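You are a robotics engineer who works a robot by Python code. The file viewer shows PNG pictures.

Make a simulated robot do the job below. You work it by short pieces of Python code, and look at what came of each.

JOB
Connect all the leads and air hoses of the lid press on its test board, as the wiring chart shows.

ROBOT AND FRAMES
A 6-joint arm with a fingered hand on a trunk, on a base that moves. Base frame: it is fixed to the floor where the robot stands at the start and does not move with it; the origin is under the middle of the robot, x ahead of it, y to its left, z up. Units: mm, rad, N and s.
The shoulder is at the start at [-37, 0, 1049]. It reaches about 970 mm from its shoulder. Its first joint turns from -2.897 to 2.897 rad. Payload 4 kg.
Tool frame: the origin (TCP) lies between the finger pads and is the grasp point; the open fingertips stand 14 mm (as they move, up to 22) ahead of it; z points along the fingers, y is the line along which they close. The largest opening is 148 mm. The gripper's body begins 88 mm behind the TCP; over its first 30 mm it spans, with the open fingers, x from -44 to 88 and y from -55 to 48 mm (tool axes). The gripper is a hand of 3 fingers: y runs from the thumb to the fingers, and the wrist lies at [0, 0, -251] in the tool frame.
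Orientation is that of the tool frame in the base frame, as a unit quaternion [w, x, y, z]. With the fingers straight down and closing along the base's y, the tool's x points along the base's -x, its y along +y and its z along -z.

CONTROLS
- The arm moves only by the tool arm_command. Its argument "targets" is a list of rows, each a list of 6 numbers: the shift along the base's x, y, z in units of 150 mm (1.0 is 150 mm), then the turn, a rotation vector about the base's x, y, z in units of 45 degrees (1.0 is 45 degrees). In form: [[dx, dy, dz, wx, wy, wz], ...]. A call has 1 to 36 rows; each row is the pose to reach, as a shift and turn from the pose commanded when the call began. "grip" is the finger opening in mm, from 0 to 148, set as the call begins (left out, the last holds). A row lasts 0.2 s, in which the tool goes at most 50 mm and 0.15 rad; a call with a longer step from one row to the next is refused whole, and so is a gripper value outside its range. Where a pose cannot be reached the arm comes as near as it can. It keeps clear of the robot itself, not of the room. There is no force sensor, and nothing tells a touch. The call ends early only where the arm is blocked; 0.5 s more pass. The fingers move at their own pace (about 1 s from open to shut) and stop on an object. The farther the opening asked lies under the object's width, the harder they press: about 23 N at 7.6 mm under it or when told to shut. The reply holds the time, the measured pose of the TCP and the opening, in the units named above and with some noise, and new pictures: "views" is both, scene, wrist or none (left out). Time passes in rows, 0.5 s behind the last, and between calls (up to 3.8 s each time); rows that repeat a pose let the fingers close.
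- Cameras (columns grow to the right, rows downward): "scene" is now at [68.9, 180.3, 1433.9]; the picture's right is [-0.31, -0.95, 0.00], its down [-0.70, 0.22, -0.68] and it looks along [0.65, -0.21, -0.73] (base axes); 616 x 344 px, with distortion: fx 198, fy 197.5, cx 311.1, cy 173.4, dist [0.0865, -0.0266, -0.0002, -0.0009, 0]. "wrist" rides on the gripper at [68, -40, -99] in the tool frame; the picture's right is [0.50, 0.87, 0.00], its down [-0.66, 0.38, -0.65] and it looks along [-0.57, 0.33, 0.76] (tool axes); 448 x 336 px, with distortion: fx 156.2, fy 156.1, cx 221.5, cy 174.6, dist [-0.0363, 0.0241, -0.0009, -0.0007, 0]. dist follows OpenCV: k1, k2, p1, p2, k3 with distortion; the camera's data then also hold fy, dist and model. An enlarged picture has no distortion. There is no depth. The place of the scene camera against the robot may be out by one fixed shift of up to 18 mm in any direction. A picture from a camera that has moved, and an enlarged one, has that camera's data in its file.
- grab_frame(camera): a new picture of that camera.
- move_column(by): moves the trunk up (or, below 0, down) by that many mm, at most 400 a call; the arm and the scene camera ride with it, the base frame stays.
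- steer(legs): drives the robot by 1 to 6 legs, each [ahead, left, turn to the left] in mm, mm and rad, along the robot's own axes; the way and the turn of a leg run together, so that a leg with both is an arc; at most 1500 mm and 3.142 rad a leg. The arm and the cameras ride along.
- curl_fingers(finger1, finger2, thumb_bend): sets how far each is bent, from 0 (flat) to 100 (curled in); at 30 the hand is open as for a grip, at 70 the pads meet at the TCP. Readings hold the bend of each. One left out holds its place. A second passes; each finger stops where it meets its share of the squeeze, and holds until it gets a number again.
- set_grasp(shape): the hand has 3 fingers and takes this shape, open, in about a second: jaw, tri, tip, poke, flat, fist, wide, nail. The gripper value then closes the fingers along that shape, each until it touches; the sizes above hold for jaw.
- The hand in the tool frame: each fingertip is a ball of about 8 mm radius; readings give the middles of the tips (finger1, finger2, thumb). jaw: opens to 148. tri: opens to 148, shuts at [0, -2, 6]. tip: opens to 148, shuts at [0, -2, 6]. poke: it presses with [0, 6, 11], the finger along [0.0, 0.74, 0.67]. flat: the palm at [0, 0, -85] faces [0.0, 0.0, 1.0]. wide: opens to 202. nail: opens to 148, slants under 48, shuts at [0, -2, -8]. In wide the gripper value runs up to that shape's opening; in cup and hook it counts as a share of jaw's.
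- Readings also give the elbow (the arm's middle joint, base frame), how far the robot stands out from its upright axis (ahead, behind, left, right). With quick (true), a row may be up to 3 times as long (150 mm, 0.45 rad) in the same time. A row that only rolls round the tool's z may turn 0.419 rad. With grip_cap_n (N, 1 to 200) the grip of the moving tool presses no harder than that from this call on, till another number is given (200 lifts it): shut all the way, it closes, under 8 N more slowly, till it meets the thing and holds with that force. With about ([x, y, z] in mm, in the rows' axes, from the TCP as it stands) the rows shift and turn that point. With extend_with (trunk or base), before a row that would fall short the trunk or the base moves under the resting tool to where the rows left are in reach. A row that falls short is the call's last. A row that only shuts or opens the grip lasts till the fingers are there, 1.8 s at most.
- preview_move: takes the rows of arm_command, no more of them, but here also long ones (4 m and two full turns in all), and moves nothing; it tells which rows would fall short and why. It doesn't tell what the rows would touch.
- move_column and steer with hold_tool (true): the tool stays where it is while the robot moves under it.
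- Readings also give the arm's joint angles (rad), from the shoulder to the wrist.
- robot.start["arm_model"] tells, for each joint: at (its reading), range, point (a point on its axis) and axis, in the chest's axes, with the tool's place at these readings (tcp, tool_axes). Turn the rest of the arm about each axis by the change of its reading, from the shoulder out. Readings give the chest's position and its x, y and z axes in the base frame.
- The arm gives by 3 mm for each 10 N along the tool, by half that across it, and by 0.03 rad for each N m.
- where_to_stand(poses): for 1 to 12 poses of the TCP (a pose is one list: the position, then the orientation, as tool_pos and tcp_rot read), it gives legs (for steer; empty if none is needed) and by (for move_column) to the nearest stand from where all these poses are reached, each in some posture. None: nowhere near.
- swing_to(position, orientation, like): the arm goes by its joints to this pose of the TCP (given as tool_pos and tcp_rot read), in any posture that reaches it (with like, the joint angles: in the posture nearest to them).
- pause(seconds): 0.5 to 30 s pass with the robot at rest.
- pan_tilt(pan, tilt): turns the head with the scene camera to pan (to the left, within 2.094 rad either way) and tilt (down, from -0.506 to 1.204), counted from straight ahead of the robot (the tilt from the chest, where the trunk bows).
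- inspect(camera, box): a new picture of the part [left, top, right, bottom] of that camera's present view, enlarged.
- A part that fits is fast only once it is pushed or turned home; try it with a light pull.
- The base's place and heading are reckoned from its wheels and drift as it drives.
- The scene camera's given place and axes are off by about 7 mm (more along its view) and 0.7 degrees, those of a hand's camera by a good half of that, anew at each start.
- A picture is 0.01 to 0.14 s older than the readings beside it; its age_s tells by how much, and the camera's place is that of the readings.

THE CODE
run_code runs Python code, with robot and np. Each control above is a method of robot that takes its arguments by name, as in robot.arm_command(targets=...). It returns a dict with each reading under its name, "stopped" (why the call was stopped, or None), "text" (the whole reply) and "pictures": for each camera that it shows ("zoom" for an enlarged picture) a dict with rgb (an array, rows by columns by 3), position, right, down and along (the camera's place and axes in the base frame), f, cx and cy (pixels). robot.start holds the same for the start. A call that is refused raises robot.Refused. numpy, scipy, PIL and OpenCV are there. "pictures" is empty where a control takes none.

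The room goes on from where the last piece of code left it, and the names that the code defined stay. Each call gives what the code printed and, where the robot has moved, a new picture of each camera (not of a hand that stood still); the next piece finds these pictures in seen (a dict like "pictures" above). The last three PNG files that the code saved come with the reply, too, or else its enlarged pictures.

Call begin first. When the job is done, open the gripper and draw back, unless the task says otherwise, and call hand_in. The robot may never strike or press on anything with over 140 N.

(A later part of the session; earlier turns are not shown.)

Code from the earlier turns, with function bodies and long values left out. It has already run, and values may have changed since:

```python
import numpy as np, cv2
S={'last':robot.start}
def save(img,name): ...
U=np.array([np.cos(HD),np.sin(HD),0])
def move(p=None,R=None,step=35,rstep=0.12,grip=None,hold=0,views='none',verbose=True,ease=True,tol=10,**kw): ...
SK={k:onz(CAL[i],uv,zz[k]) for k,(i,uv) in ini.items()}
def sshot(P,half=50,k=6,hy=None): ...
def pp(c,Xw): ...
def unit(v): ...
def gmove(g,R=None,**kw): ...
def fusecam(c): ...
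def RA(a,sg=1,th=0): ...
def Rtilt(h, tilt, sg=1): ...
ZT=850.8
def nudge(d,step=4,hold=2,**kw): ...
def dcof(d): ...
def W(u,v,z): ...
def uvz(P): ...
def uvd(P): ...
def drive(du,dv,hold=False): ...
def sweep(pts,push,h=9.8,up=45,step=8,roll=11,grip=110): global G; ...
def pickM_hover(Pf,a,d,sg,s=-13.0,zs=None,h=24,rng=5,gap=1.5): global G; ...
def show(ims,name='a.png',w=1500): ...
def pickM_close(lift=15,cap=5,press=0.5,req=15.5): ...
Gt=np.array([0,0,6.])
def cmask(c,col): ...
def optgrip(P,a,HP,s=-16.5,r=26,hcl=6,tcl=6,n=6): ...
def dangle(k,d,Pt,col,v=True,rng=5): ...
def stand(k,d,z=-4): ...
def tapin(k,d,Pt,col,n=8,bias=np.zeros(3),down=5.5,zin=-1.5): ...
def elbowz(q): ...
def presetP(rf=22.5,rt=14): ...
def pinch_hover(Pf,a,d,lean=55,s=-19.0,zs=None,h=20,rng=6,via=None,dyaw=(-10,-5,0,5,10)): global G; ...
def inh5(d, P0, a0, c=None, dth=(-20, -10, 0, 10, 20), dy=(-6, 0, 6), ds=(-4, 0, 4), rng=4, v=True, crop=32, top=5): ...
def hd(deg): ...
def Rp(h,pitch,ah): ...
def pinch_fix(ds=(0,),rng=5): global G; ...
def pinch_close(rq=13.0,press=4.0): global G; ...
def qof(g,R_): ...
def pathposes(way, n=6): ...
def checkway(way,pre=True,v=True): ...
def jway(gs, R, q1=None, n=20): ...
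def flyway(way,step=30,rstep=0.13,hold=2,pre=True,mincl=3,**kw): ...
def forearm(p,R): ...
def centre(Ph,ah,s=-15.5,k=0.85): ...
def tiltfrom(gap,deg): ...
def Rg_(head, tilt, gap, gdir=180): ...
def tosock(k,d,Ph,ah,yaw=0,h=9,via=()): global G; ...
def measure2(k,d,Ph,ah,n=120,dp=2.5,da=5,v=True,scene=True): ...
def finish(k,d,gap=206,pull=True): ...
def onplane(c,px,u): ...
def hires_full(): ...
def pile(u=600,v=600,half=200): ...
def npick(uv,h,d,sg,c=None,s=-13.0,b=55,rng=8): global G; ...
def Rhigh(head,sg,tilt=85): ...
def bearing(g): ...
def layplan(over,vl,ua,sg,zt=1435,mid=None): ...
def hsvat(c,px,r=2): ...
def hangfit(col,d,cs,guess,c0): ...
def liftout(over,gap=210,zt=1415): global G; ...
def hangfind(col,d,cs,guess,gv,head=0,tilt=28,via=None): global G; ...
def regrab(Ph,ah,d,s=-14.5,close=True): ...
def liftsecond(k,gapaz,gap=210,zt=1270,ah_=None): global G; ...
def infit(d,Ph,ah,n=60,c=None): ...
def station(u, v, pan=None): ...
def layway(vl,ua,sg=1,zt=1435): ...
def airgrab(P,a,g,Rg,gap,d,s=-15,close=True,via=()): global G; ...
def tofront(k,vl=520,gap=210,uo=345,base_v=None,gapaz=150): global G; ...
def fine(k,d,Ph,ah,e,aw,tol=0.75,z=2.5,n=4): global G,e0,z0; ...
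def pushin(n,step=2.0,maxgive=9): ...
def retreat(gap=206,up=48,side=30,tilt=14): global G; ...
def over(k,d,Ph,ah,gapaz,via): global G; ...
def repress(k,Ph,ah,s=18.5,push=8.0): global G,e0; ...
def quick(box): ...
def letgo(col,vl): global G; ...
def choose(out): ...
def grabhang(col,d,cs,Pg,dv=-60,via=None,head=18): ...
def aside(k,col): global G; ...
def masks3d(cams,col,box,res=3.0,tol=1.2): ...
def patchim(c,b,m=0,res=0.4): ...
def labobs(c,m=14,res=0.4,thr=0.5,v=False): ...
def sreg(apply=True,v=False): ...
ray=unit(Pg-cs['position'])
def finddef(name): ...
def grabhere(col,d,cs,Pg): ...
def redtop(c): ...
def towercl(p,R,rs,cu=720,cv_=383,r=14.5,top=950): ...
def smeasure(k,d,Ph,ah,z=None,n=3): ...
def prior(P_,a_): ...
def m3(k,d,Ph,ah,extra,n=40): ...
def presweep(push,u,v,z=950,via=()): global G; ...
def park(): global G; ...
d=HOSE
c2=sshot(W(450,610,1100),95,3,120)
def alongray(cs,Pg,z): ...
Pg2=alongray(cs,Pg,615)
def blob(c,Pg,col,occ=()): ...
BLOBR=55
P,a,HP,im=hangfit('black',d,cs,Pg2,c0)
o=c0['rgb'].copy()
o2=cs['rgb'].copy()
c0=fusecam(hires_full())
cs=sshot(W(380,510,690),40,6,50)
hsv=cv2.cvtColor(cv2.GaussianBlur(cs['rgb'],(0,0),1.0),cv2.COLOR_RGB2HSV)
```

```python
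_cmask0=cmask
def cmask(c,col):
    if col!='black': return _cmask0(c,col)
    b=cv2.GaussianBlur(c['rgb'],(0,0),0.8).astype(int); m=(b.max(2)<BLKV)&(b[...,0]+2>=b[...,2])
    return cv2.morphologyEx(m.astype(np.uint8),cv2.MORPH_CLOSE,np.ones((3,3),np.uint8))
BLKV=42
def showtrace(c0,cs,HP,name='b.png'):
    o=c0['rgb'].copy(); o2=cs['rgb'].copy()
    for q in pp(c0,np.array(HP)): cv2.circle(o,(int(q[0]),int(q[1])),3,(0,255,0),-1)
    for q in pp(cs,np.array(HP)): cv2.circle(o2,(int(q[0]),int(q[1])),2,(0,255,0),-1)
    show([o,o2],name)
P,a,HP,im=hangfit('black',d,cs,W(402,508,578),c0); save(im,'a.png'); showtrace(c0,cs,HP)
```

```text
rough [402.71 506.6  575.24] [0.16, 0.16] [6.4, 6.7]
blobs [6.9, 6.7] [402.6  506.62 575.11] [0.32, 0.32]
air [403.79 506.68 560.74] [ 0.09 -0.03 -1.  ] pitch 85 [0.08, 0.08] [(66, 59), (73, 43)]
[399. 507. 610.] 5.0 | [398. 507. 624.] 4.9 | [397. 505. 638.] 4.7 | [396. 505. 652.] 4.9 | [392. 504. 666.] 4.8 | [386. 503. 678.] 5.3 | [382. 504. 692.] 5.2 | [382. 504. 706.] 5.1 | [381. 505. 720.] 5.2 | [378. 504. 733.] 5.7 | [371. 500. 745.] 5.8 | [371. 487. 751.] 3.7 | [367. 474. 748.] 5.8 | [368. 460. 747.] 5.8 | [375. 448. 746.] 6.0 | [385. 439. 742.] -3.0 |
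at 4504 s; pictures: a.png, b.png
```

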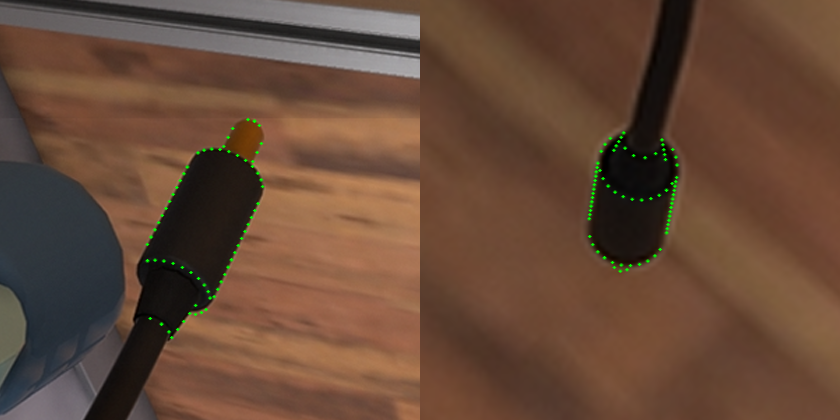

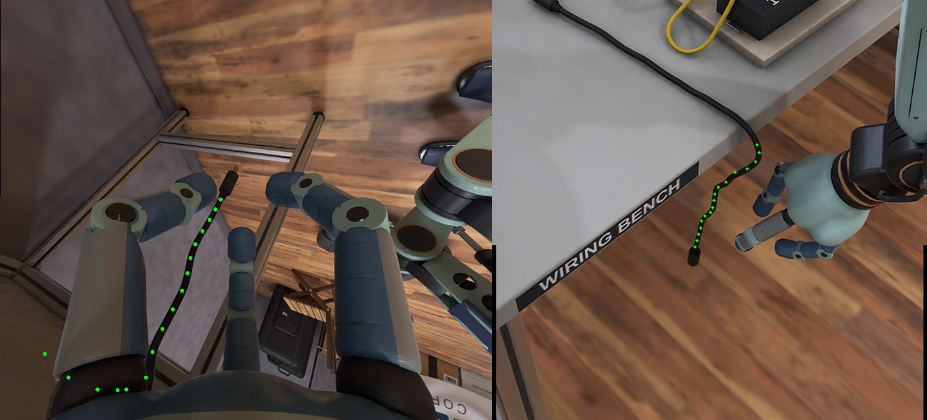

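```python
def atz(c,q,z): o,r_=ray(c,q); return o+r_*((z-o[2])/r_[2])
ext=[atz(cs,(348,248),778),atz(cs,(372,232),805),atz(cs,(378,210),832),atz(cs,(362,178),856)]
print([uvz(x).round(0) for x in ext]); HP=np.vstack([HP[:12],ext])
g,out=optgrip(P,a,HP,s=-15,hcl=10,tcl=8,n=14)
for x in out: print(x[:6],uvd(x[-1][:,2]).round(2))
x=choose(out); print('take',x[:6])
```

```text
[array([355., 505., 778.]), array([341., 499., 805.]), array([338., 501., 832.]), array([351., 505., 856.])]
(33, np.int64(0), -120, 15.1, (42.7, 'legL', 'f2'), -142) [ 0.62 -0.03 -0.79]
(30, np.int64(0), -120, 11.9, (42.7, 'legL', 'f2'), -141) [ 0.58 -0.03 -0.82]
(30, np.int64(0), -105, 11.9, (45.6, 'table', 'wrist'), -156) [ 0.58 -0.03 -0.82]
(33, np.int64(320), -165, 14.7, (26.6, 'table', 'wrist'), -152) [ 0.49  0.32 -0.81]
(33, np.int64(340), -150, 14.2, (46.0, 'legL', 'f2'), -140) [ 0.59  0.16 -0.79]
(33, np.int64(340), -135, 13.4, (49.5, 'legL', 'f2'), -155) [ 0.59  0.16 -0.79]
(33, np.int64(320), -180, 12.9, (26.6, 'table', 'wrist'), -137) [ 0.49  0.32 -0.81]
(33, np.int64(0), -105, 12.5, (51.4, 'legL', 'f2'), -157) [ 0.62 -0.03 -0.79]
(33, np.int64(0), -135, 12.4, (37.4, 'legL', 'f2'), -127) [ 0.62 -0.03 -0.79]
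(33, np.int64(0), -15, 12.4, (37.4, 'legL', 'f1'), 113) [ 0.62 -0.03 -0.79]
(33, np.int64(320), -150, 12.2, (26.6, 'table', 'wrist'), -167) [ 0.49  0.32 -0.81]
(33, np.int64(320), -30, 12.2, (26.6, 'table', 'wrist'), 73) [ 0.49  0.32 -0.81]
(33, np.int64(340), -120, 11.0, (50.0, 'table', 'wrist'), -170) [ 0.59  0.16 -0.79]
(33, np.int64(340), 0, 11.0, (50.0, 'table', 'wrist'), 70) [ 0.59  0.16 -0.79]
take (33, np.int64(340), -135, 13.4, (49.5, 'legL', 'f2'), -155)
at 4504 s; pictures: none, as the robot has not moved
```

```python
x=out[1]
Ph,ah,ims,ok=airgrab(P,a,g,x[-1],x[5]%360,d,s=-15); print(ok); show(ims)
```

```text
way margin 0.31 j2min 0.98 (36.3, 'legL', 'f2') q [0.69 1.2  0.   2.06 2.56 0.89 0.92] | every row is in reach 
one [ 6.2  4.5 21.9] [0.44 0.26 0.86] th 59 at tips: s -18.5 [-1.9 -0.2] [(78, 69)] sc 8.2
one [ 5.9  3.1 19.6] [0.44 0.25 0.86] th 60 at tips: s -15.7 [-1.  -0.9] [(79, 73)] sc 7.8
closed [[10.5, 5.2, 5.0], [-10.9, 6.7, 5.4], [-0.2, -10.2, 5.2]] [11.7 12.8 10.2]
one [ 1.8  4.4 17.3] [0.27 0.18 0.95] th 71 at tips: s -12.0 [-1.4  2.3] [(33, 20)] sc 3.6
inside [3.81 8.16 5.16]
True
at 4516 s; pictures: scene, wrist, a.png
```

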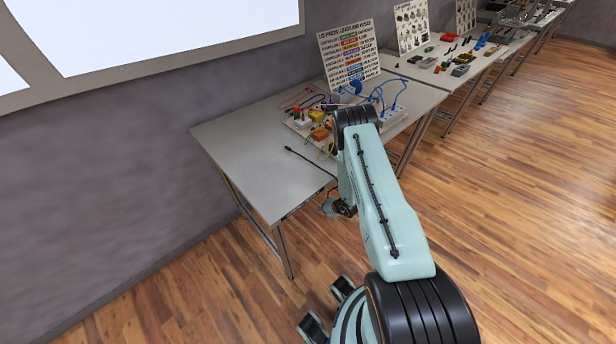

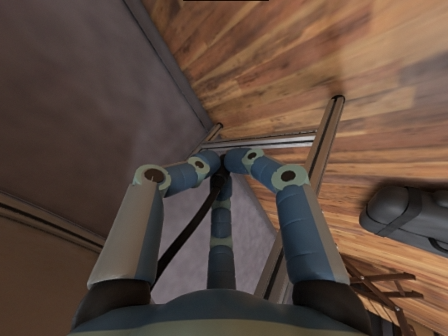

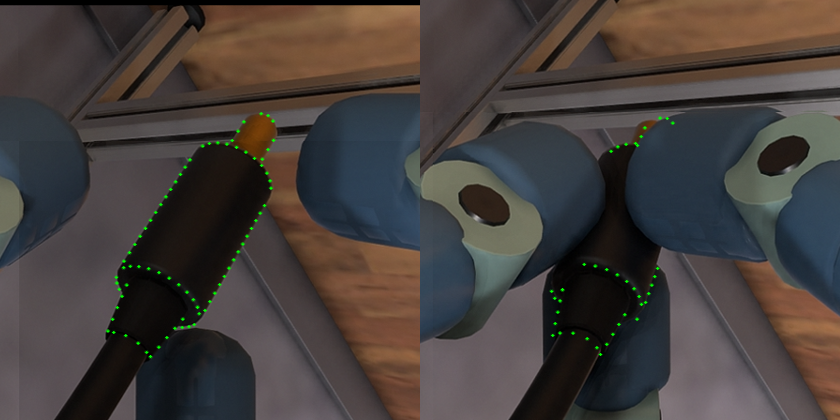

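```python
k='D'
liftout((605,535))
tofront(k,vl=532,base_v=290,gapaz=140)
sreg()
a0=unit(ah+[0,0,0.5]); Ph,ah,im=infit(d,Gt+13*a0,a0); save(im,'a.png')
cs=sshot(SK[k]+[0,0,50],65,6,55); save(cs['rgb'],'b.png')
```

```text
way margin 0.12 j2min 0.67 (55.7, 'legL', 'f2') q [0.95 0.67 0.   2.45 2.22 0.78 1.03] | every row is in reach 
way margin 0.12 j2min -0.15 (40.4, 'table', 'f3') q [ 0.69 -0.15  0.    2.08  0.16  0.78  2.44] | every row is in reach 
way margin 0.50 j2min -0.19 (167.8, 'Pc1', 'f3') q [0.67 0.03 0.   1.25 1.04 0.84 0.05] | every row is in reach 
at [ 605.  535. 1415.] err [ 0.05  2.03 -0.35] grip 5.3 q [0.67 0.03 0.   1.25 1.03 0.84 0.05]
way margin 0.11 j2min -0.09 (476.6, 'Pc1', 'f2') q [ 1.41 -0.09  0.    1.59  1.58  1.89 -0.53] | every row is in reach 
sreg 11 [-0.74 -4.65] rot 1.8 res [0.4 0.4 0.4 0.3 0.1 0.3 0.2 0.1 0.4 0.4 0.5]
chest [ -35.4   286.72 1058.8 ]
way margin 0.17 j2min -0.14 (54.4, 'PC', 'f3') q [0.71 0.28 0.   1.67 0.13 1.06 1.  ] | every row is in reach 
at [400.   -16.24 985.  ] err [ 1.74 -2.18  0.5 ] grip 5.3 q [0.71 0.28 0.   1.66 0.14 1.06 0.99]
sreg 11 [0.04 0.05] rot 0.1 res [0.4 0.3 0.4 0.3 0.2 0.2 0.1 0.1 0.4 0.4 0.6]
in hand [ 7.3  7.  19.1] [0.34 0.14 0.93] th 68 s [-12.  -17.9 -17.9] [(25, 12)] [1.8, 1.3, 1.2, 1.1] [[8.6, 5.3, 6.0], [-9.0, 4.3, 6.3], [-0.2, -11.4, 5.4]]
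at 4549 s; pictures: scene, wrist, a.png, b.png
```

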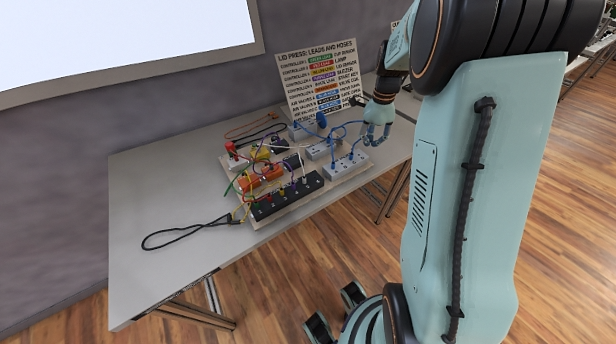

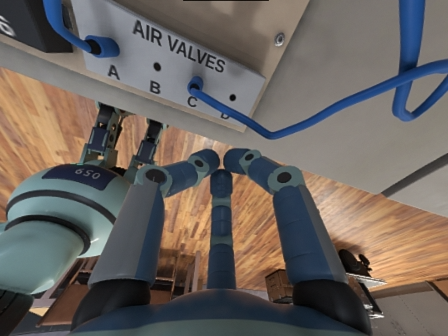

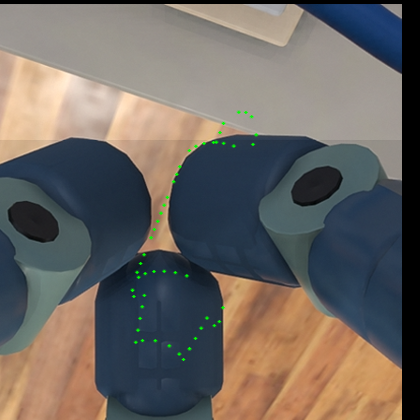

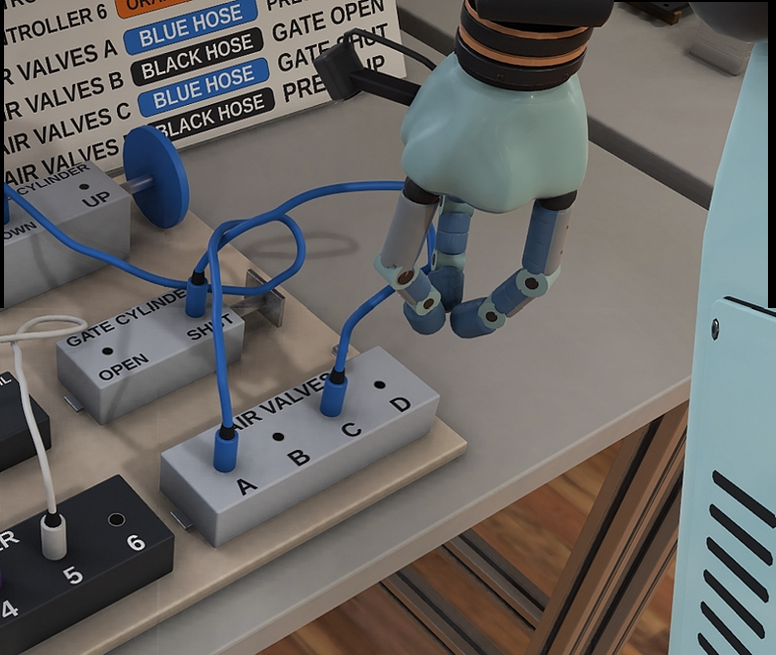

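```python
G=Gt.copy(); nudge([0,0,110]-25*U,step=30,hold=0); move(grip=37,hold=0,verbose=False); park()
station(20,752,-0.75)
c=pile(560,600,220); save(c['rgb'],'b.png')
```

```text
way margin 0.68 j2min 0.03 (159.9, 'PC', 'f3') q [0.88 0.03 0.   1.69 0.25 0.88 0.87] | 
sreg 9 [1.62 7.41] rot 3.3 res [0.1 0.3 0.4 0.1 0.3 0.1 0.1 0.  0.1]
chest [  12.63  765.61 1057.8 ]
at 4560 s; pictures: scene, wrist, a.png, b.png
```

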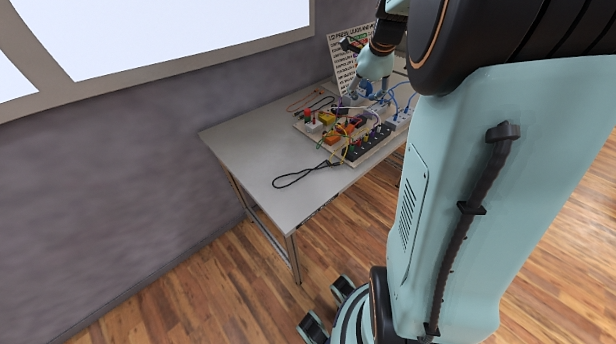

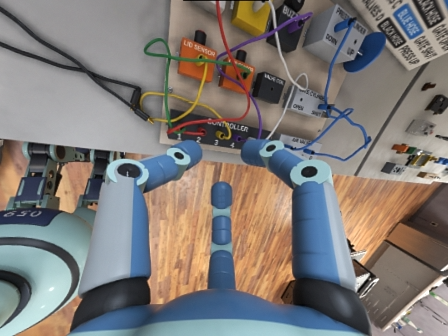

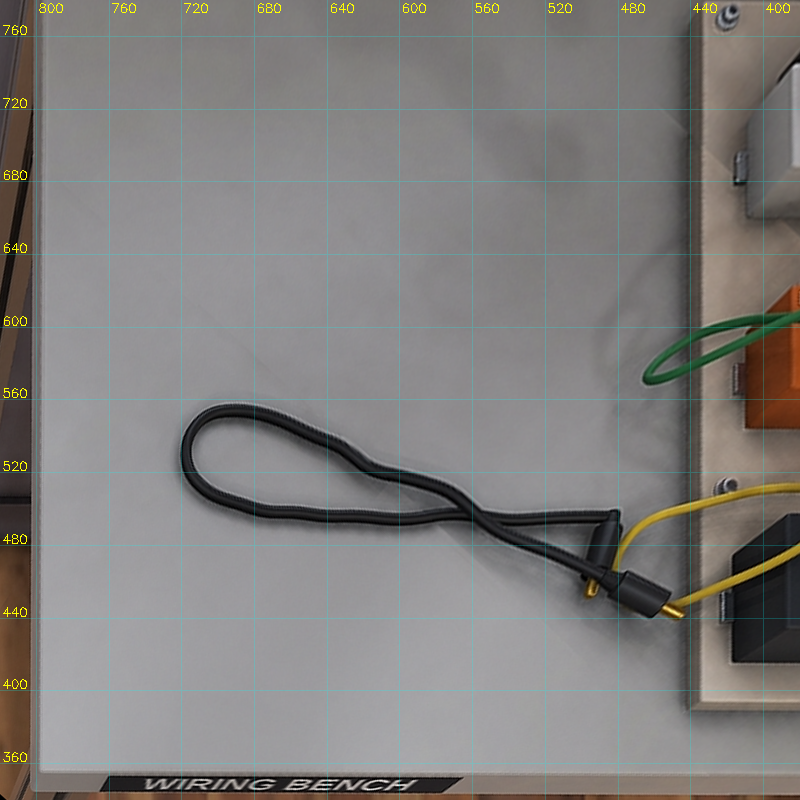

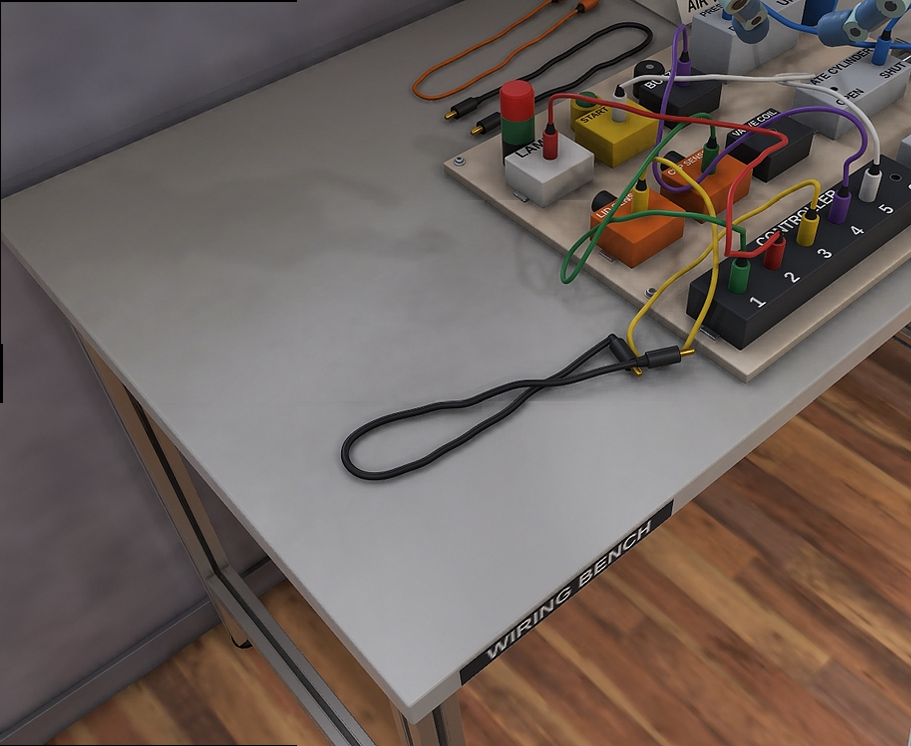

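```python
presweep(hd(50),570,720,945,via=[W(520,600,1110)])
sweep([(528,692),(545,730),(590,750),(650,750),(715,735)],hd(50),step=12)
G=np.zeros(3); gmove(W(600,680,1000),step=30,hold=0,verbose=False); move(grip=37,hold=0,verbose=False)
park(); c=pile(580,620,200); save(c['rgb'],'b.png')
```

```text
way margin 0.80 j2min -0.02 (67.9, 'table', 'f3') q [ 0.19  0.3   0.    1.74  0.27  0.85 -1.21] | every row is in reach 
cl (22.8, 'apron', 'f3')
 down [1.02 0.49 0.32]
 end [ 1.45 -1.4   1.22]
way margin 0.87 j2min 0.02 (140.0, 'table', 'f3') q [0.87 0.03 0.   1.69 0.25 0.89 0.87] |
at 4592 s; pictures: scene, wrist, a.png, b.png
```

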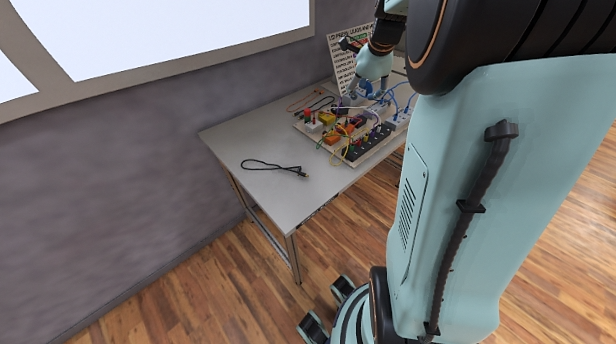

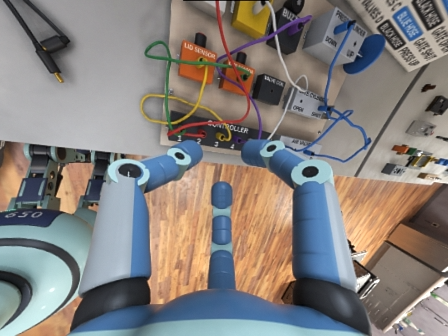

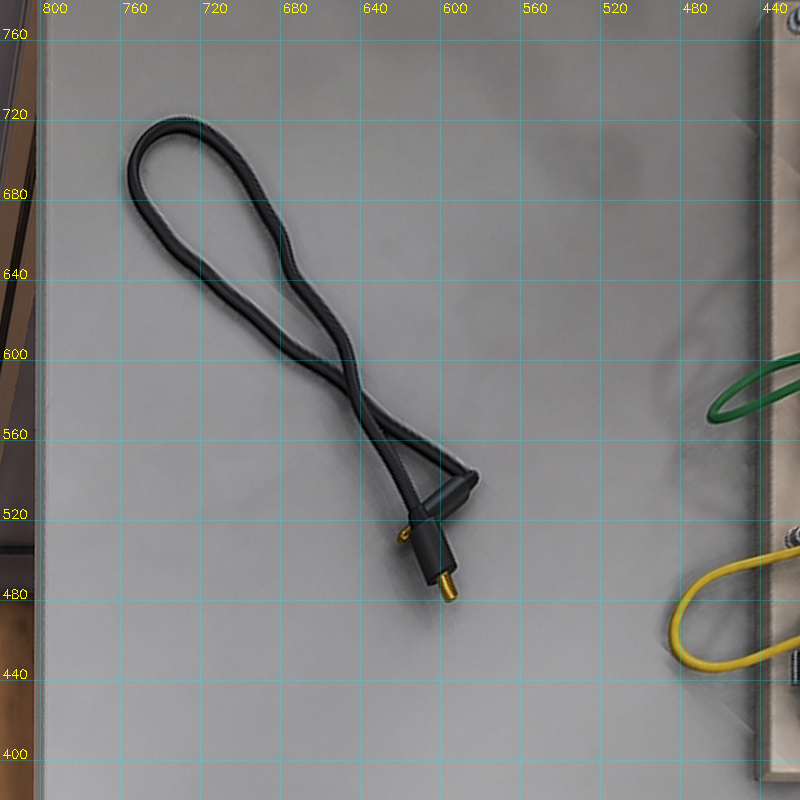

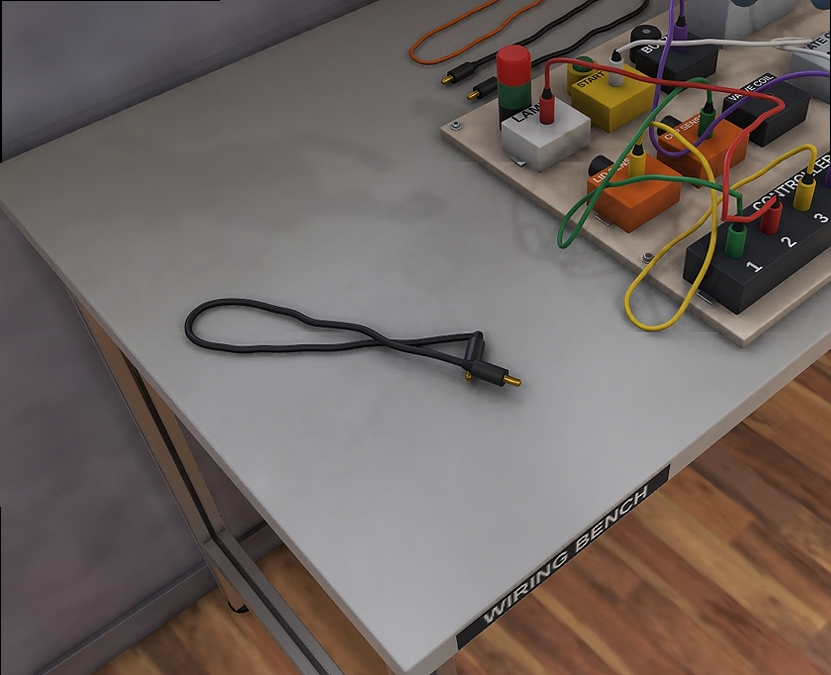

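```python
presweep(hd(90),500,630,945,via=[W(520,560,1110)])
sweep([(494,583,ZT+14),(494,625,ZT+13),(494,655,ZT+10),(500,680,ZT+10)],hd(90),step=8)
G=np.zeros(3); gmove(W(560,680,1000),step=30,hold=0,verbose=False); move(grip=37,hold=0,verbose=False)
park(); c=pile(580,620,200); save(c['rgb'],'b.png')
```

```text
way margin 0.78 j2min 0.03 (68.1, 'table', 'f3') q [ 0.42  0.29  0.    1.78  0.29  1.01 -2.15] | every row is in reach 
cl (22.9, 'apron', 'f3')
 down [ 0.49 -0.57 -0.91]
 end [ 1.44 -0.16  0.99]
way margin 0.80 j2min 0.02 (139.8, 'table', 'f3') q [0.87 0.03 0.   1.69 0.25 0.89 0.87] |
at 4623 s; pictures: scene, wrist, a.png, b.png
```

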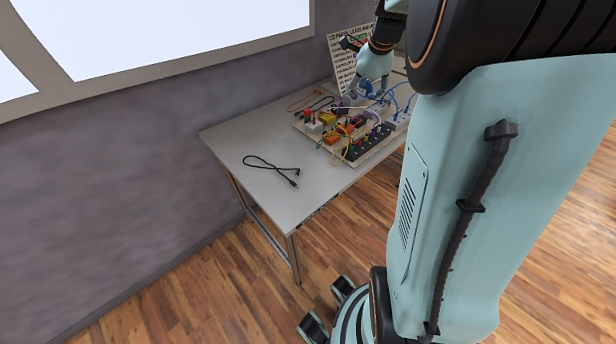

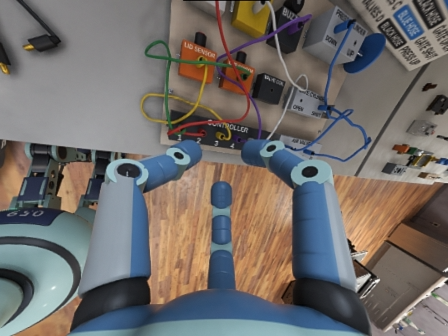

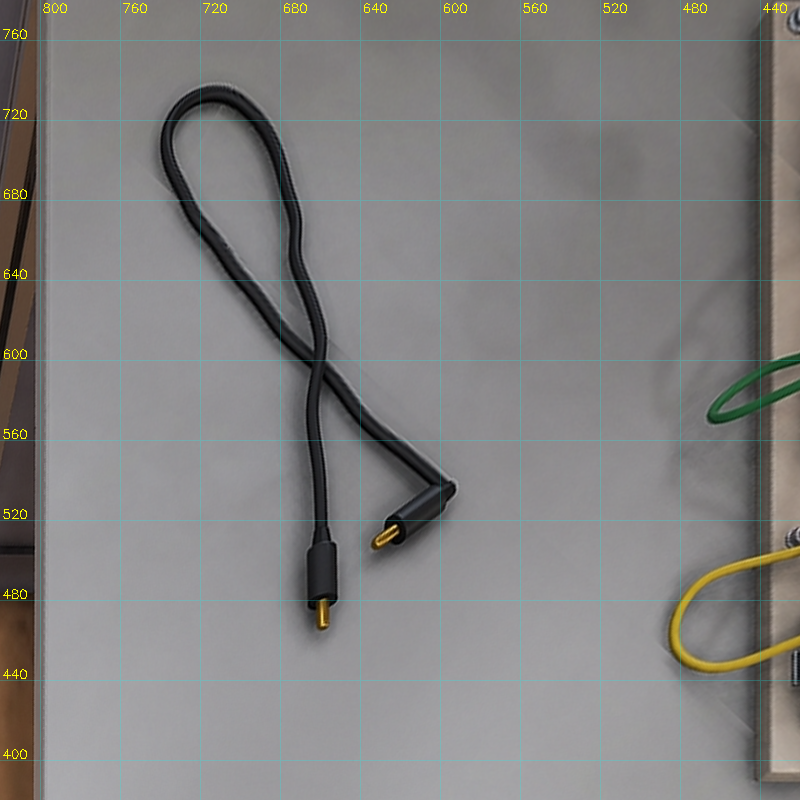

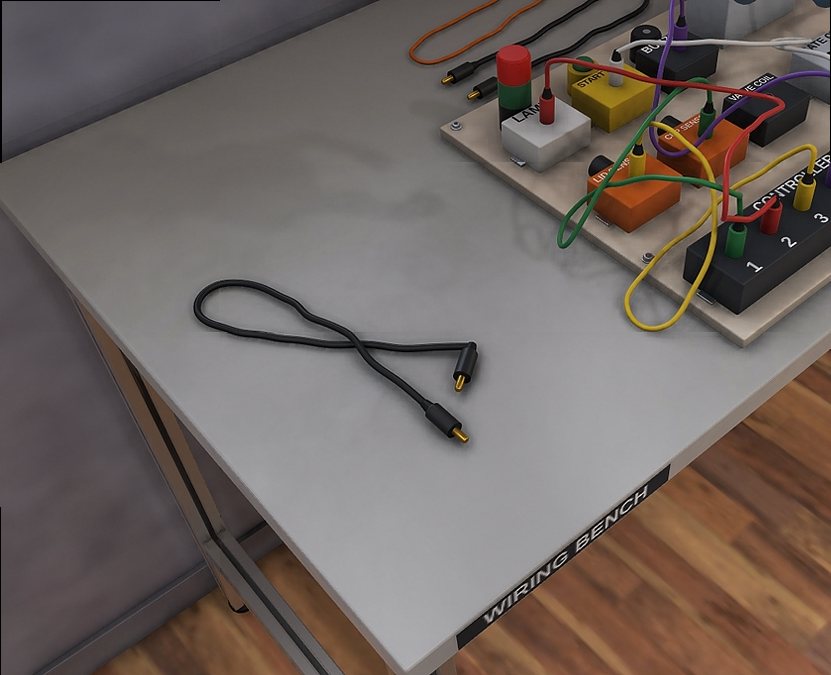

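```python
G=np.zeros(3); flyway(jway([W(520,560,1110),W(495,660,1000)],RA(hd(181),1)),step=40,hold=0,verbose=False)
im=npick((476,662),181,d,1,c,s=-13.3); save(im,'b.png')
```

```text
way margin 0.76 j2min 0.03 (135.0, 'table', 'f1') q [ 0.26  0.14  0.    1.81  0.05  1.03 -1.87] | every row is in reach 
plug [479.51 658.86 857.55] [-1.   -0.02 -0.  ] [(80, 65)] score 7.2
way margin 0.66 j2min 0.14 (60.0, 'table', 'f1') q [ 0.26  0.23  0.    1.91  0.06  0.83 -1.87] | every row is in reach 
preset [[10.4, 6.0, -7.9], [-11.9, 6.1, -8.4], [0.3, -26.5, -2.1]]
plug [481.11 657.61 857.65] [-1.   -0.04  0.  ] [(76, 72)] score 7.5
hover corr [-1.21 -0.81  0.  ] zerr -1.1 clear [(19.7, 'legL', 'f1'), (20.8, 'apron', 'f1')]
at 4641 s; pictures: scene, wrist, b.png
```

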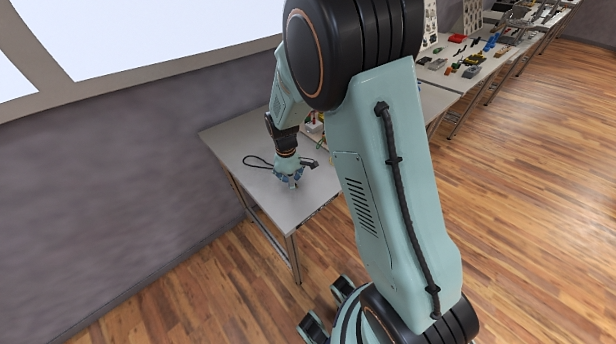

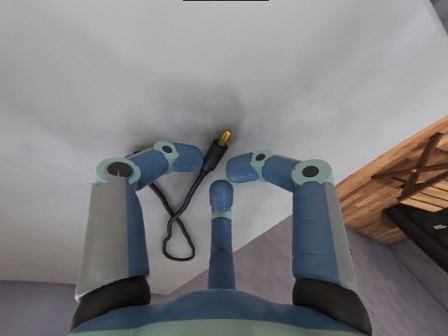

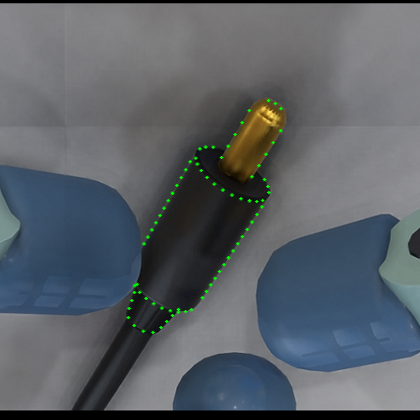

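```python
nudge([0,0,35],step=15,hold=0); drive(-58,-10,hold=True)
im=pickM_hover(W(481.1,657.6,857.6),hd(182),d,1,s=-13.3,gap=1.0,rng=8); save(im,'b.png')
Ph,ah,im,c=pickM_close(); G=Ph-13*ah; save(im,'a.png')
```

```text
None ['robot x, y, heading: [212.2, 730.8, -0.233]']
chest [ -44.96  755.74 1059.1 ] tool [493.96 666.   909.9 ]
plug [479.37 657.5  857.65] [-1.   -0.05  0.  ] [(81, 63)] score 7.5
hover corr [-0.84  0.75  0.  ] zerr -2.9 clear [(20.6, 'legL', 'f1'), (20.8, 'apron', 'f1')]
down [[10.4, 6.0, -7.9], [-11.9, 6.1, -8.4], [-0.8, -26.7, -3.9]] [ 0.16 -1.66 -0.4 ]
stage1 [[14.5, 8.6, -6.8], [-13.5, 8.9, -6.9], [-0.5, -15.8, -7.4]] 15.7
shut [[12.5, 8.0, -8.6], [-13.0, 8.9, -8.0], [-0.3, -17.4, -8.5]] [ 0.49 -0.08 -0.3 ] tip h [7.4 6.7 7.1]
up [[12.5, 8.0, -8.6], [-13.3, 7.4, -7.9], [-0.3, -17.4, -8.5]]
P [14.7 -5.6 -8.1] a [ 0.99 -0.09 -0.05] th -3 s [ -3.4 -29.  -13.8] perp [-0.6 -1.2 -1.1] D [13.3 10.4 13.2] in [ 3.1 -0.9  1.2] [(45, 43)] sc 6.0
at 4653 s; pictures: scene, wrist, b.png, a.png
```

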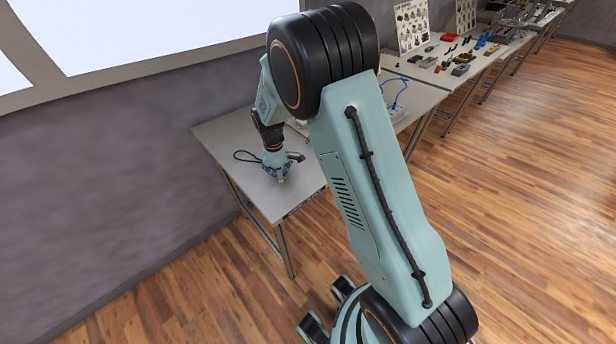

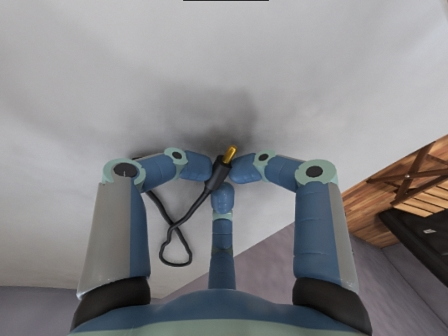

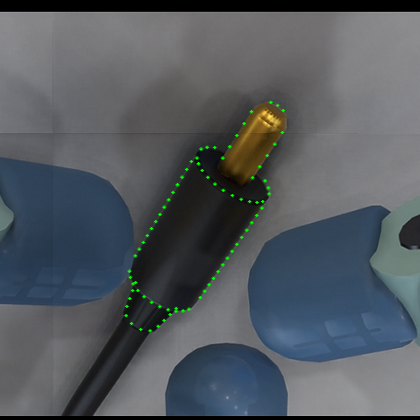

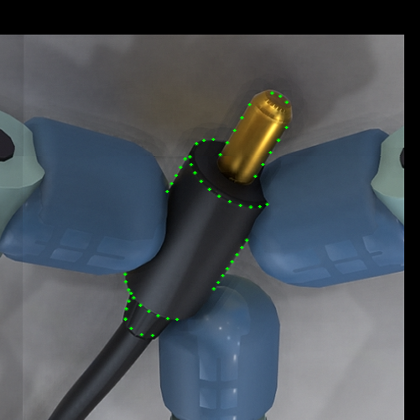

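```python
way=[(W(505,660,960),Rtilt(hd(160),-15,1)),(W(530,650,1080),Rtilt(hd(115),-40,1)),(W(550,635,1220),Rtilt(hd(70),-65,1)),(W(540,615,1350),Rtilt(hd(40),-80,1)),(W(510,600,1440),Rtilt(hd(28),-85,1))]
r=flyway(way,hold=1,step=34,rstep=0.14)
P_,a_,im=infit(d,Ph,ah,n=30); save(im,'a.png')
c2=sshot(W(510,600,1100),95,3,120); save(c2['rgb'],'b.png')
```

```text
Traceback (most recent call last):
  File "code560", line 2, in <module>
    r=flyway(way,hold=1,step=34,rstep=0.14)
  File "code397", line 2, in flyway
    ps,cl,txt=checkway(way,pre); assert cl[0]>=mincl,('clearance',cl); assert 'would fall short' not in txt,txt
              ~~~~~~~~^^^^^^^^^
AssertionError: ('path fails', array([ 532.51,  654.99, 1073.16]), array([ 0.42,  0.73,  0.  ,  0.76,  0.56,  2.  , -0.76]), np.float64(1.6332209435075014e-15), np.float64(0.009972023328250756))
at 4653 s; pictures: none, as the robot has not moved
```

```python
way=[(W(505,660,930),Rtilt(hd(150),-5,1)),(W(530,650,1020),Rtilt(hd(105),-20,1)),(W(550,635,1150),Rtilt(hd(65),-50,1)),(W(540,615,1320),Rtilt(hd(40),-75,1)),(W(510,600,1440),Rtilt(hd(28),-85,1))]
r=flyway(way,hold=1,step=34,rstep=0.14)
P_,a_,im=infit(d,Ph,ah,n=30); save(im,'a.png')
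c2=sshot(W(510,600,1100),95,3,120); save(c2['rgb'],'b.png')
```

```text
way margin 0.45 j2min -0.04 (33.2, 'table', 'f2') q [ 0.87 -0.04  0.    1.49  1.62  1.34  0.02] | every row is in reach 
at [ 510.  600. 1440.] err [-0.08  0.55 -1.52] grip 15.4 q [ 0.87 -0.04  0.    1.49  1.62  1.34  0.02]
in hand [13.4 -4.8 -4.6] [ 1.   -0.1   0.03] th 2 s [ -2.9 -27.8 -12.5] [(41, 39)] [6.3, 6.3, 5.5, 5.1] [[11.7, 7.7, -8.1], [-13.3, 7.4, -7.9], [-0.3, -17.4, -8.5]]
at 4666 s; pictures: scene, wrist, a.png, b.png
```

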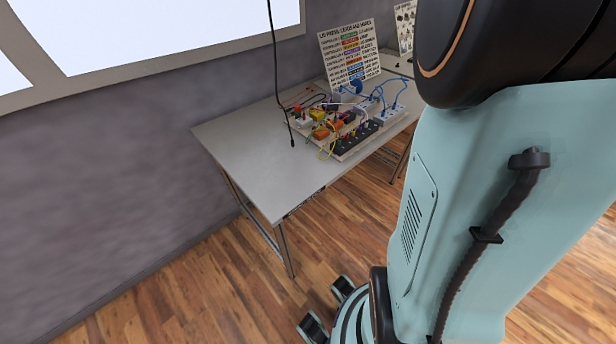

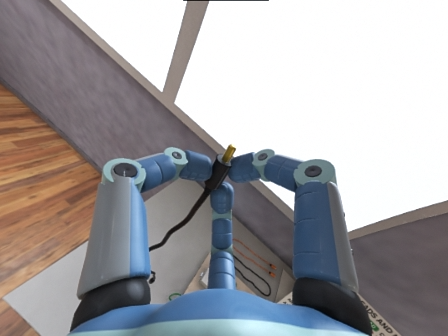

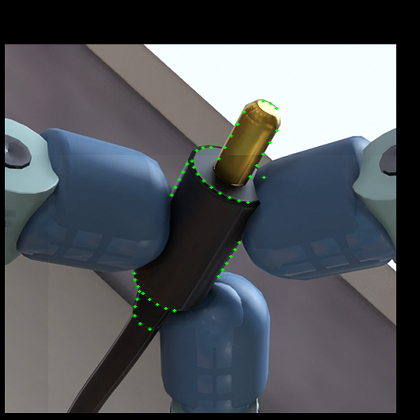

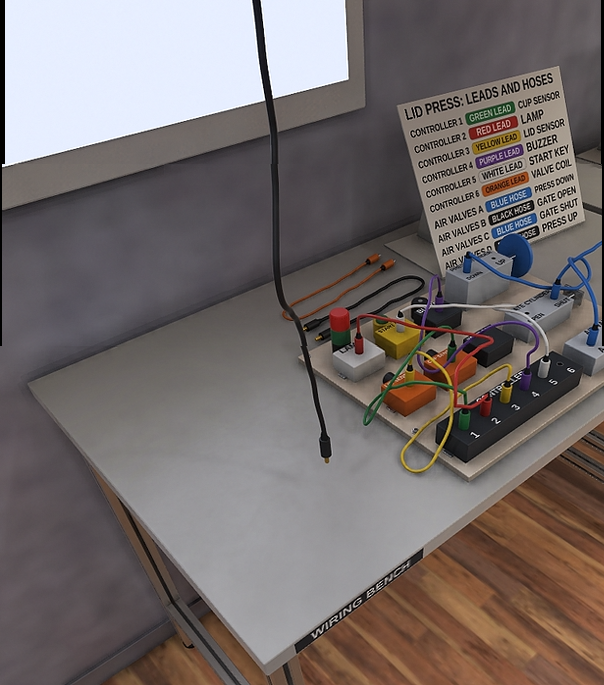

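```python
vl=532; G=P_-13*a_
way=layway(vl,655); way[-1]=(W(655,vl,ZT+9.5),RA(U,1))
r=flyway(way,step=34,mincl=1); nudge(-7*U); print(S['last']['fingertips'])
BLOBR=150
cs,Pg,ims=letgo('black',vl); save(ims[0],'a.png'); save(ims[1],'b.png'); BLOBR=55
```

```text
way margin 0.13 j2min -0.11 (4.9, 'table', 'f1') q [0.35 1.04 0.   0.61 0.06 1.33 1.22] | every row is in reach 
at [655.  532.  860.3] err [-0.73  0.06 -0.65] grip 15.1 q [0.35 1.03 0.   0.62 0.06 1.32 1.23]
[[10.4, 7.7, -9.7], [-11.1, 8.5, -7.2], [-0.3, -17.4, -8.5]]
way margin 0.65 j2min 0.63 (82.9, 'table', 'f1') q [0.4  0.63 0.   1.04 0.07 1.3  1.17] | 
way margin 0.67 j2min 0.03 (126.5, 'table', 'f2') q [0.87 0.03 0.   1.69 0.25 0.88 0.87] | 
(array([253.41, 326.12]), np.float64(5.906275957483264)) [355.   592.92 696.43]
at 4693 s; pictures: scene, wrist, a.png, b.png
```

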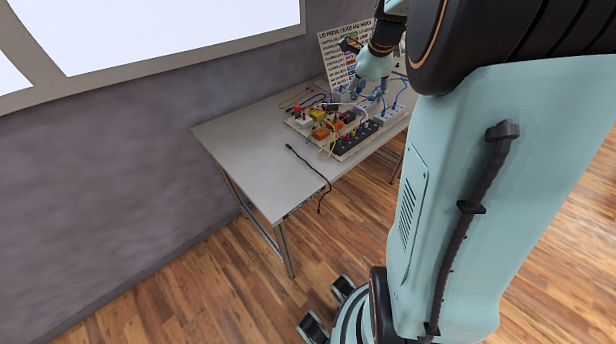

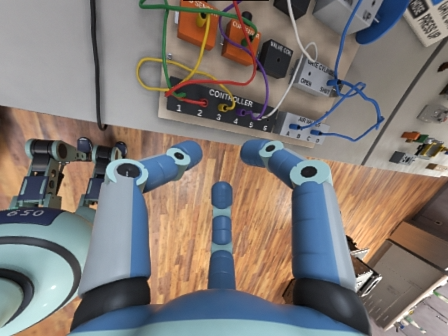

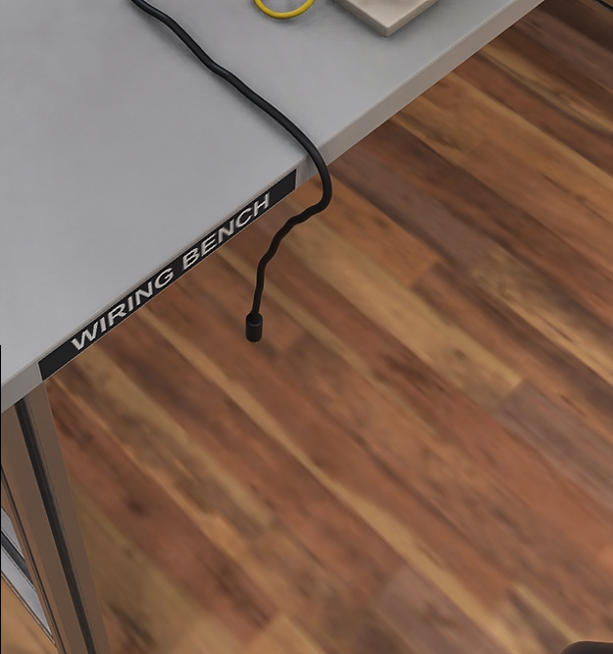

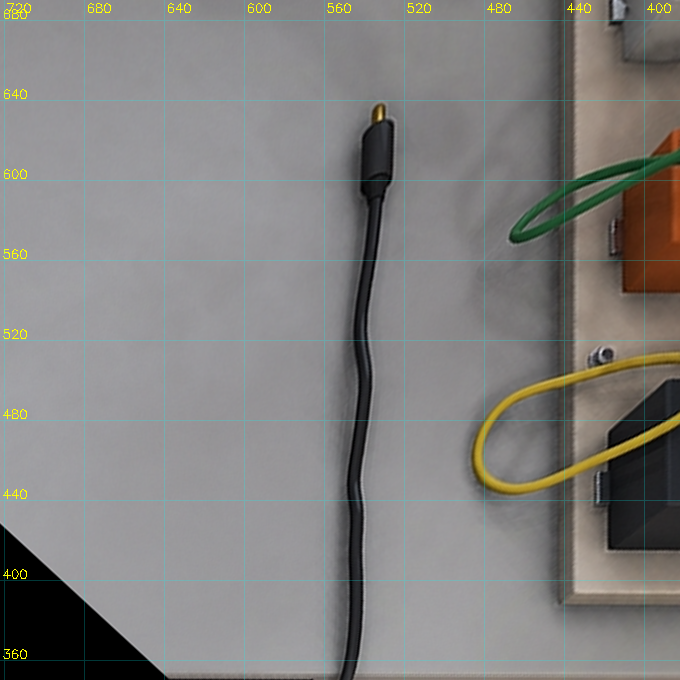

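```python
Pg2=alongray(cs,Pg,585); print(uvz(Pg2)); u_,v_,z_=uvz(Pg2)
G=Gt.copy(); move(grip=37,hold=1,verbose=False,grip_cap_n=200)
flyway(jway([W(290,430,1000),W(272,450,820),W(295,v_-65,700),W(u_-57,v_-53,640)],Rg_(25,30,206,0)),step=35,hold=3,verbose=False)
c0=fusecam(hires_full()); cs=sshot(W(380,v_,690),40,6,50)
P,a,HP,im=hangfit('black',d,cs,Pg2,c0); save(im,'a.png'); showtrace(c0,cs,HP); save(cs['rgb'],'c.png')
```

```text
[401.08 546.52 585.  ]
way margin 0.38 j2min 0.03 (32.4, 'table', 'f3') q [0.87 0.94 0.   2.04 1.75 0.65 1.25] | every row is in reach 
rough [404.58 542.68 577.96] [0.31, 0.31] [6.2, 6.6]
blobs [6.8, 6.7] [404.55 542.51 577.17] [0.03, 0.03]
air [404.67 542.82 564.11] [-0. -0. -1.] pitch 90 [0.21, 0.21] [(65, 59), (75, 43)]
[403. 543. 614.] 4.9 | [401. 544. 628.] 5.0 | [399. 544. 642.] 4.7 | [397. 545. 656.] 5.0 | [397. 545. 670.] 4.9 | [395. 545. 683.] 4.8 | [390. 544. 697.] 5.5 | [386. 544. 710.] 5.2 | [383. 545. 723.] 5.3 | [379. 545. 737.] 5.6 | [373. 547. 749.] 5.7 | [372. 558. 758.] -1.6 | [363. 566. 766.] 2.3 | [358. 579. 765.] 0.3 | [351. 591. 762.] 2.5 | [348. 605. 761.] -3.7 |
at 4699 s; pictures: scene, wrist, a.png, b.png, c.png
```

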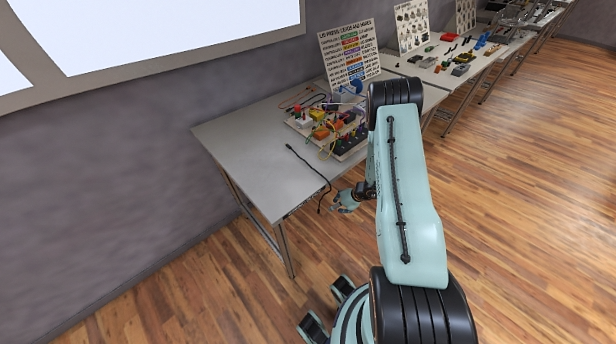

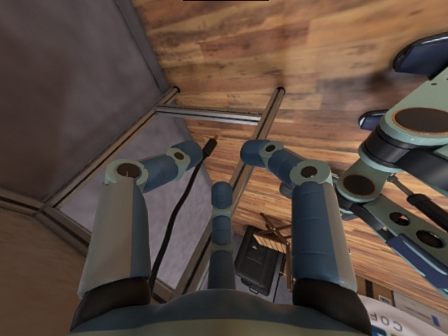

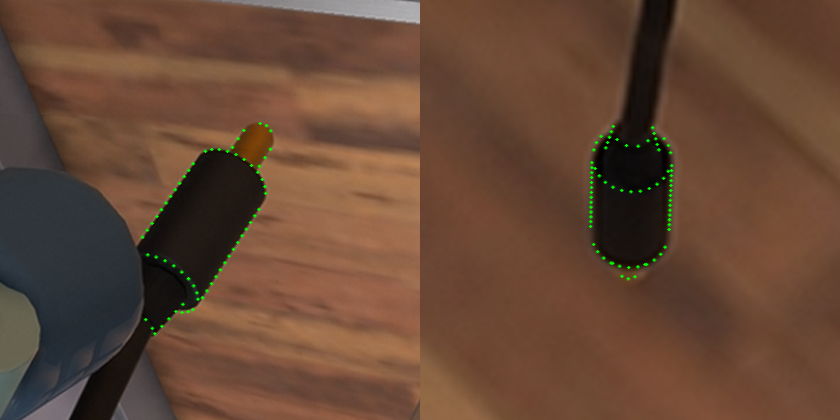

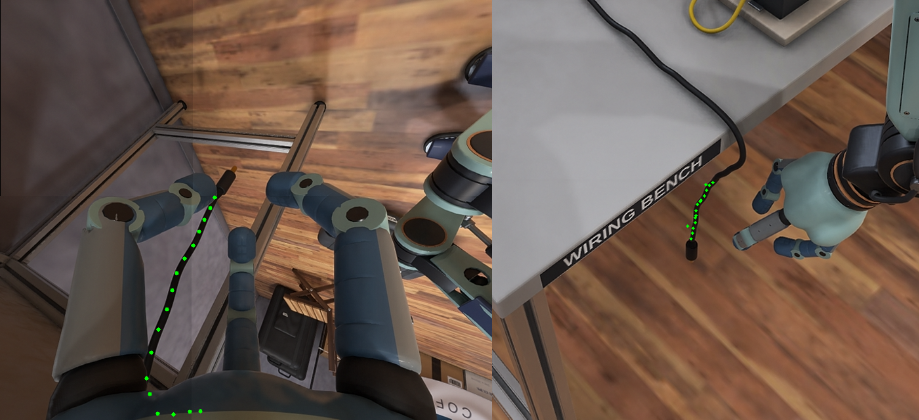

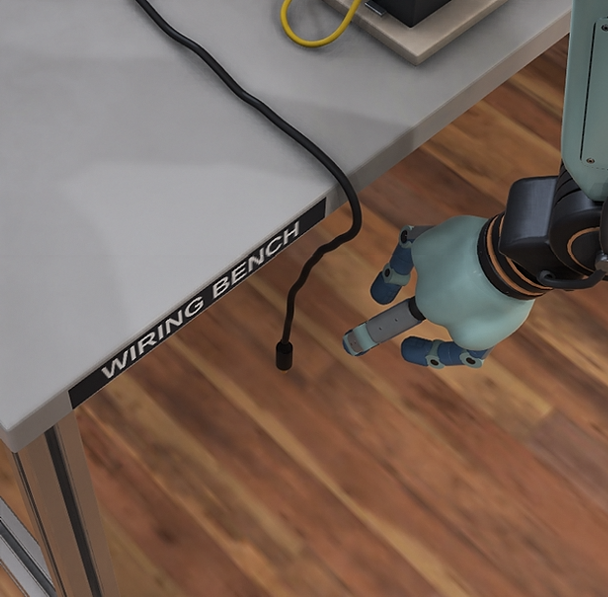

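```python
ext=[atz(cs,(330,246),775),atz(cs,(353,232),802),atz(cs,(357,212),830),atz(cs,(340,175),856)]
print([uvz(x).round(0) for x in ext]); HP=np.vstack([HP[:12],ext])
for hcl in (0,4,8):
    g,out=optgrip(P,a,HP,s=-15.5,hcl=hcl,tcl=7,n=30); print('hcl',hcl)
    for x in out:
        if abs(x[5]%360-210)<25: print('  ',x[:6],uvd(x[-1][:,2]).round(2))
```

```text
[array([362., 545., 775.]), array([347., 541., 802.]), array([343., 543., 830.]), array([357., 546., 856.])]
hcl 0
   (30, np.int64(340), -165, 6.4, (11.2, 'legL', 'f2'), -134) [ 0.47  0.17 -0.87]
   (30, np.int64(340), -150, 6.4, (10.6, 'legL', 'f2'), -149) [ 0.47  0.17 -0.87]
   (30, np.int64(340), -135, 6.4, (12.6, 'table', 'wrist'), -164) [ 0.47  0.17 -0.87]
   (30, np.int64(0), -120, 4.3, (8.7, 'legL', 'f2'), -152) [ 0.5  -0.   -0.87]
   (30, np.int64(0), -105, 4.3, (17.6, 'legL', 'f2'), -167) [ 0.5  -0.   -0.87]
hcl 4
   (33, np.int64(340), -150, 13.0, (11.7, 'legL', 'f2'), -149) [ 0.51  0.19 -0.84]
   (33, np.int64(340), -135, 13.0, (15.1, 'legL', 'f2'), -164) [ 0.51  0.19 -0.84]
   (33, np.int64(340), -165, 11.4, (11.9, 'legL', 'f2'), -134) [ 0.51  0.19 -0.84]
   (33, np.int64(0), -120, 11.0, (8.7, 'legL', 'f2'), -152) [ 0.54 -0.   -0.84]
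   (33, np.int64(0), -105, 11.0, (17.6, 'legL', 'f2'), -167) [ 0.54 -0.   -0.84]
   (30, np.int64(340), -165, 6.4, (11.2, 'legL', 'f2'), -134) [ 0.47  0.17 -0.87]
   (30, np.int64(340), -150, 6.4, (10.6, 'legL', 'f2'), -149) [ 0.47  0.17 -0.87]
   (30, np.int64(340), -135, 6.4, (12.6, 'table', 'wrist'), -164) [ 0.47  0.17 -0.87]
   (30, np.int64(0), -120, 4.3, (8.7, 'legL', 'f2'), -152) [ 0.5  -0.   -0.87]
   (30, np.int64(0), -105, 4.3, (17.6, 'legL', 'f2'), -167) [ 0.5  -0.   -0.87]
hcl 8
   (33, np.int64(340), -150, 13.0, (11.7, 'legL', 'f2'), -149) [ 0.51  0.19 -0.84]
   (33, np.int64(340), -135, 13.0, (15.1, 'legL', 'f2'), -164) [ 0.51  0.19 -0.84]
   (36, np.int64(0), -120, 14.7, (8.7, 'legL', 'f2'), -151) [ 0.59 -0.   -0.81]
   (33, np.int64(340), -165, 11.4, (11.9, 'legL', 'f2'), -134) [ 0.51  0.19 -0.84]
   (33, np.int64(0), -120, 11.0, (8.7, 'legL', 'f2'), -152) [ 0.54 -0.   -0.84]
   (33, np.int64(0), -105, 11.0, (17.6, 'legL', 'f2'), -167) [ 0.54 -0.   -0.84]
   (36, np.int64(340), -150, 13.6, (12.7, 'legL', 'f2'), -150) [ 0.55  0.2  -0.81]
   (36, np.int64(340), -135, 12.9, (16.5, 'legL', 'f2'), -165) [ 0.55  0.2  -0.81]
   (36, np.int64(0), -105, 11.9, (17.6, 'legL', 'f2'), -166) [ 0.59 -0.   -0.81]
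   (36, np.int64(340), -165, 10.9, (12.6, 'legL', 'f2'), -135) [ 0.55  0.2  -0.81]
at 4699 s; pictures: none, as the robot has not moved
```

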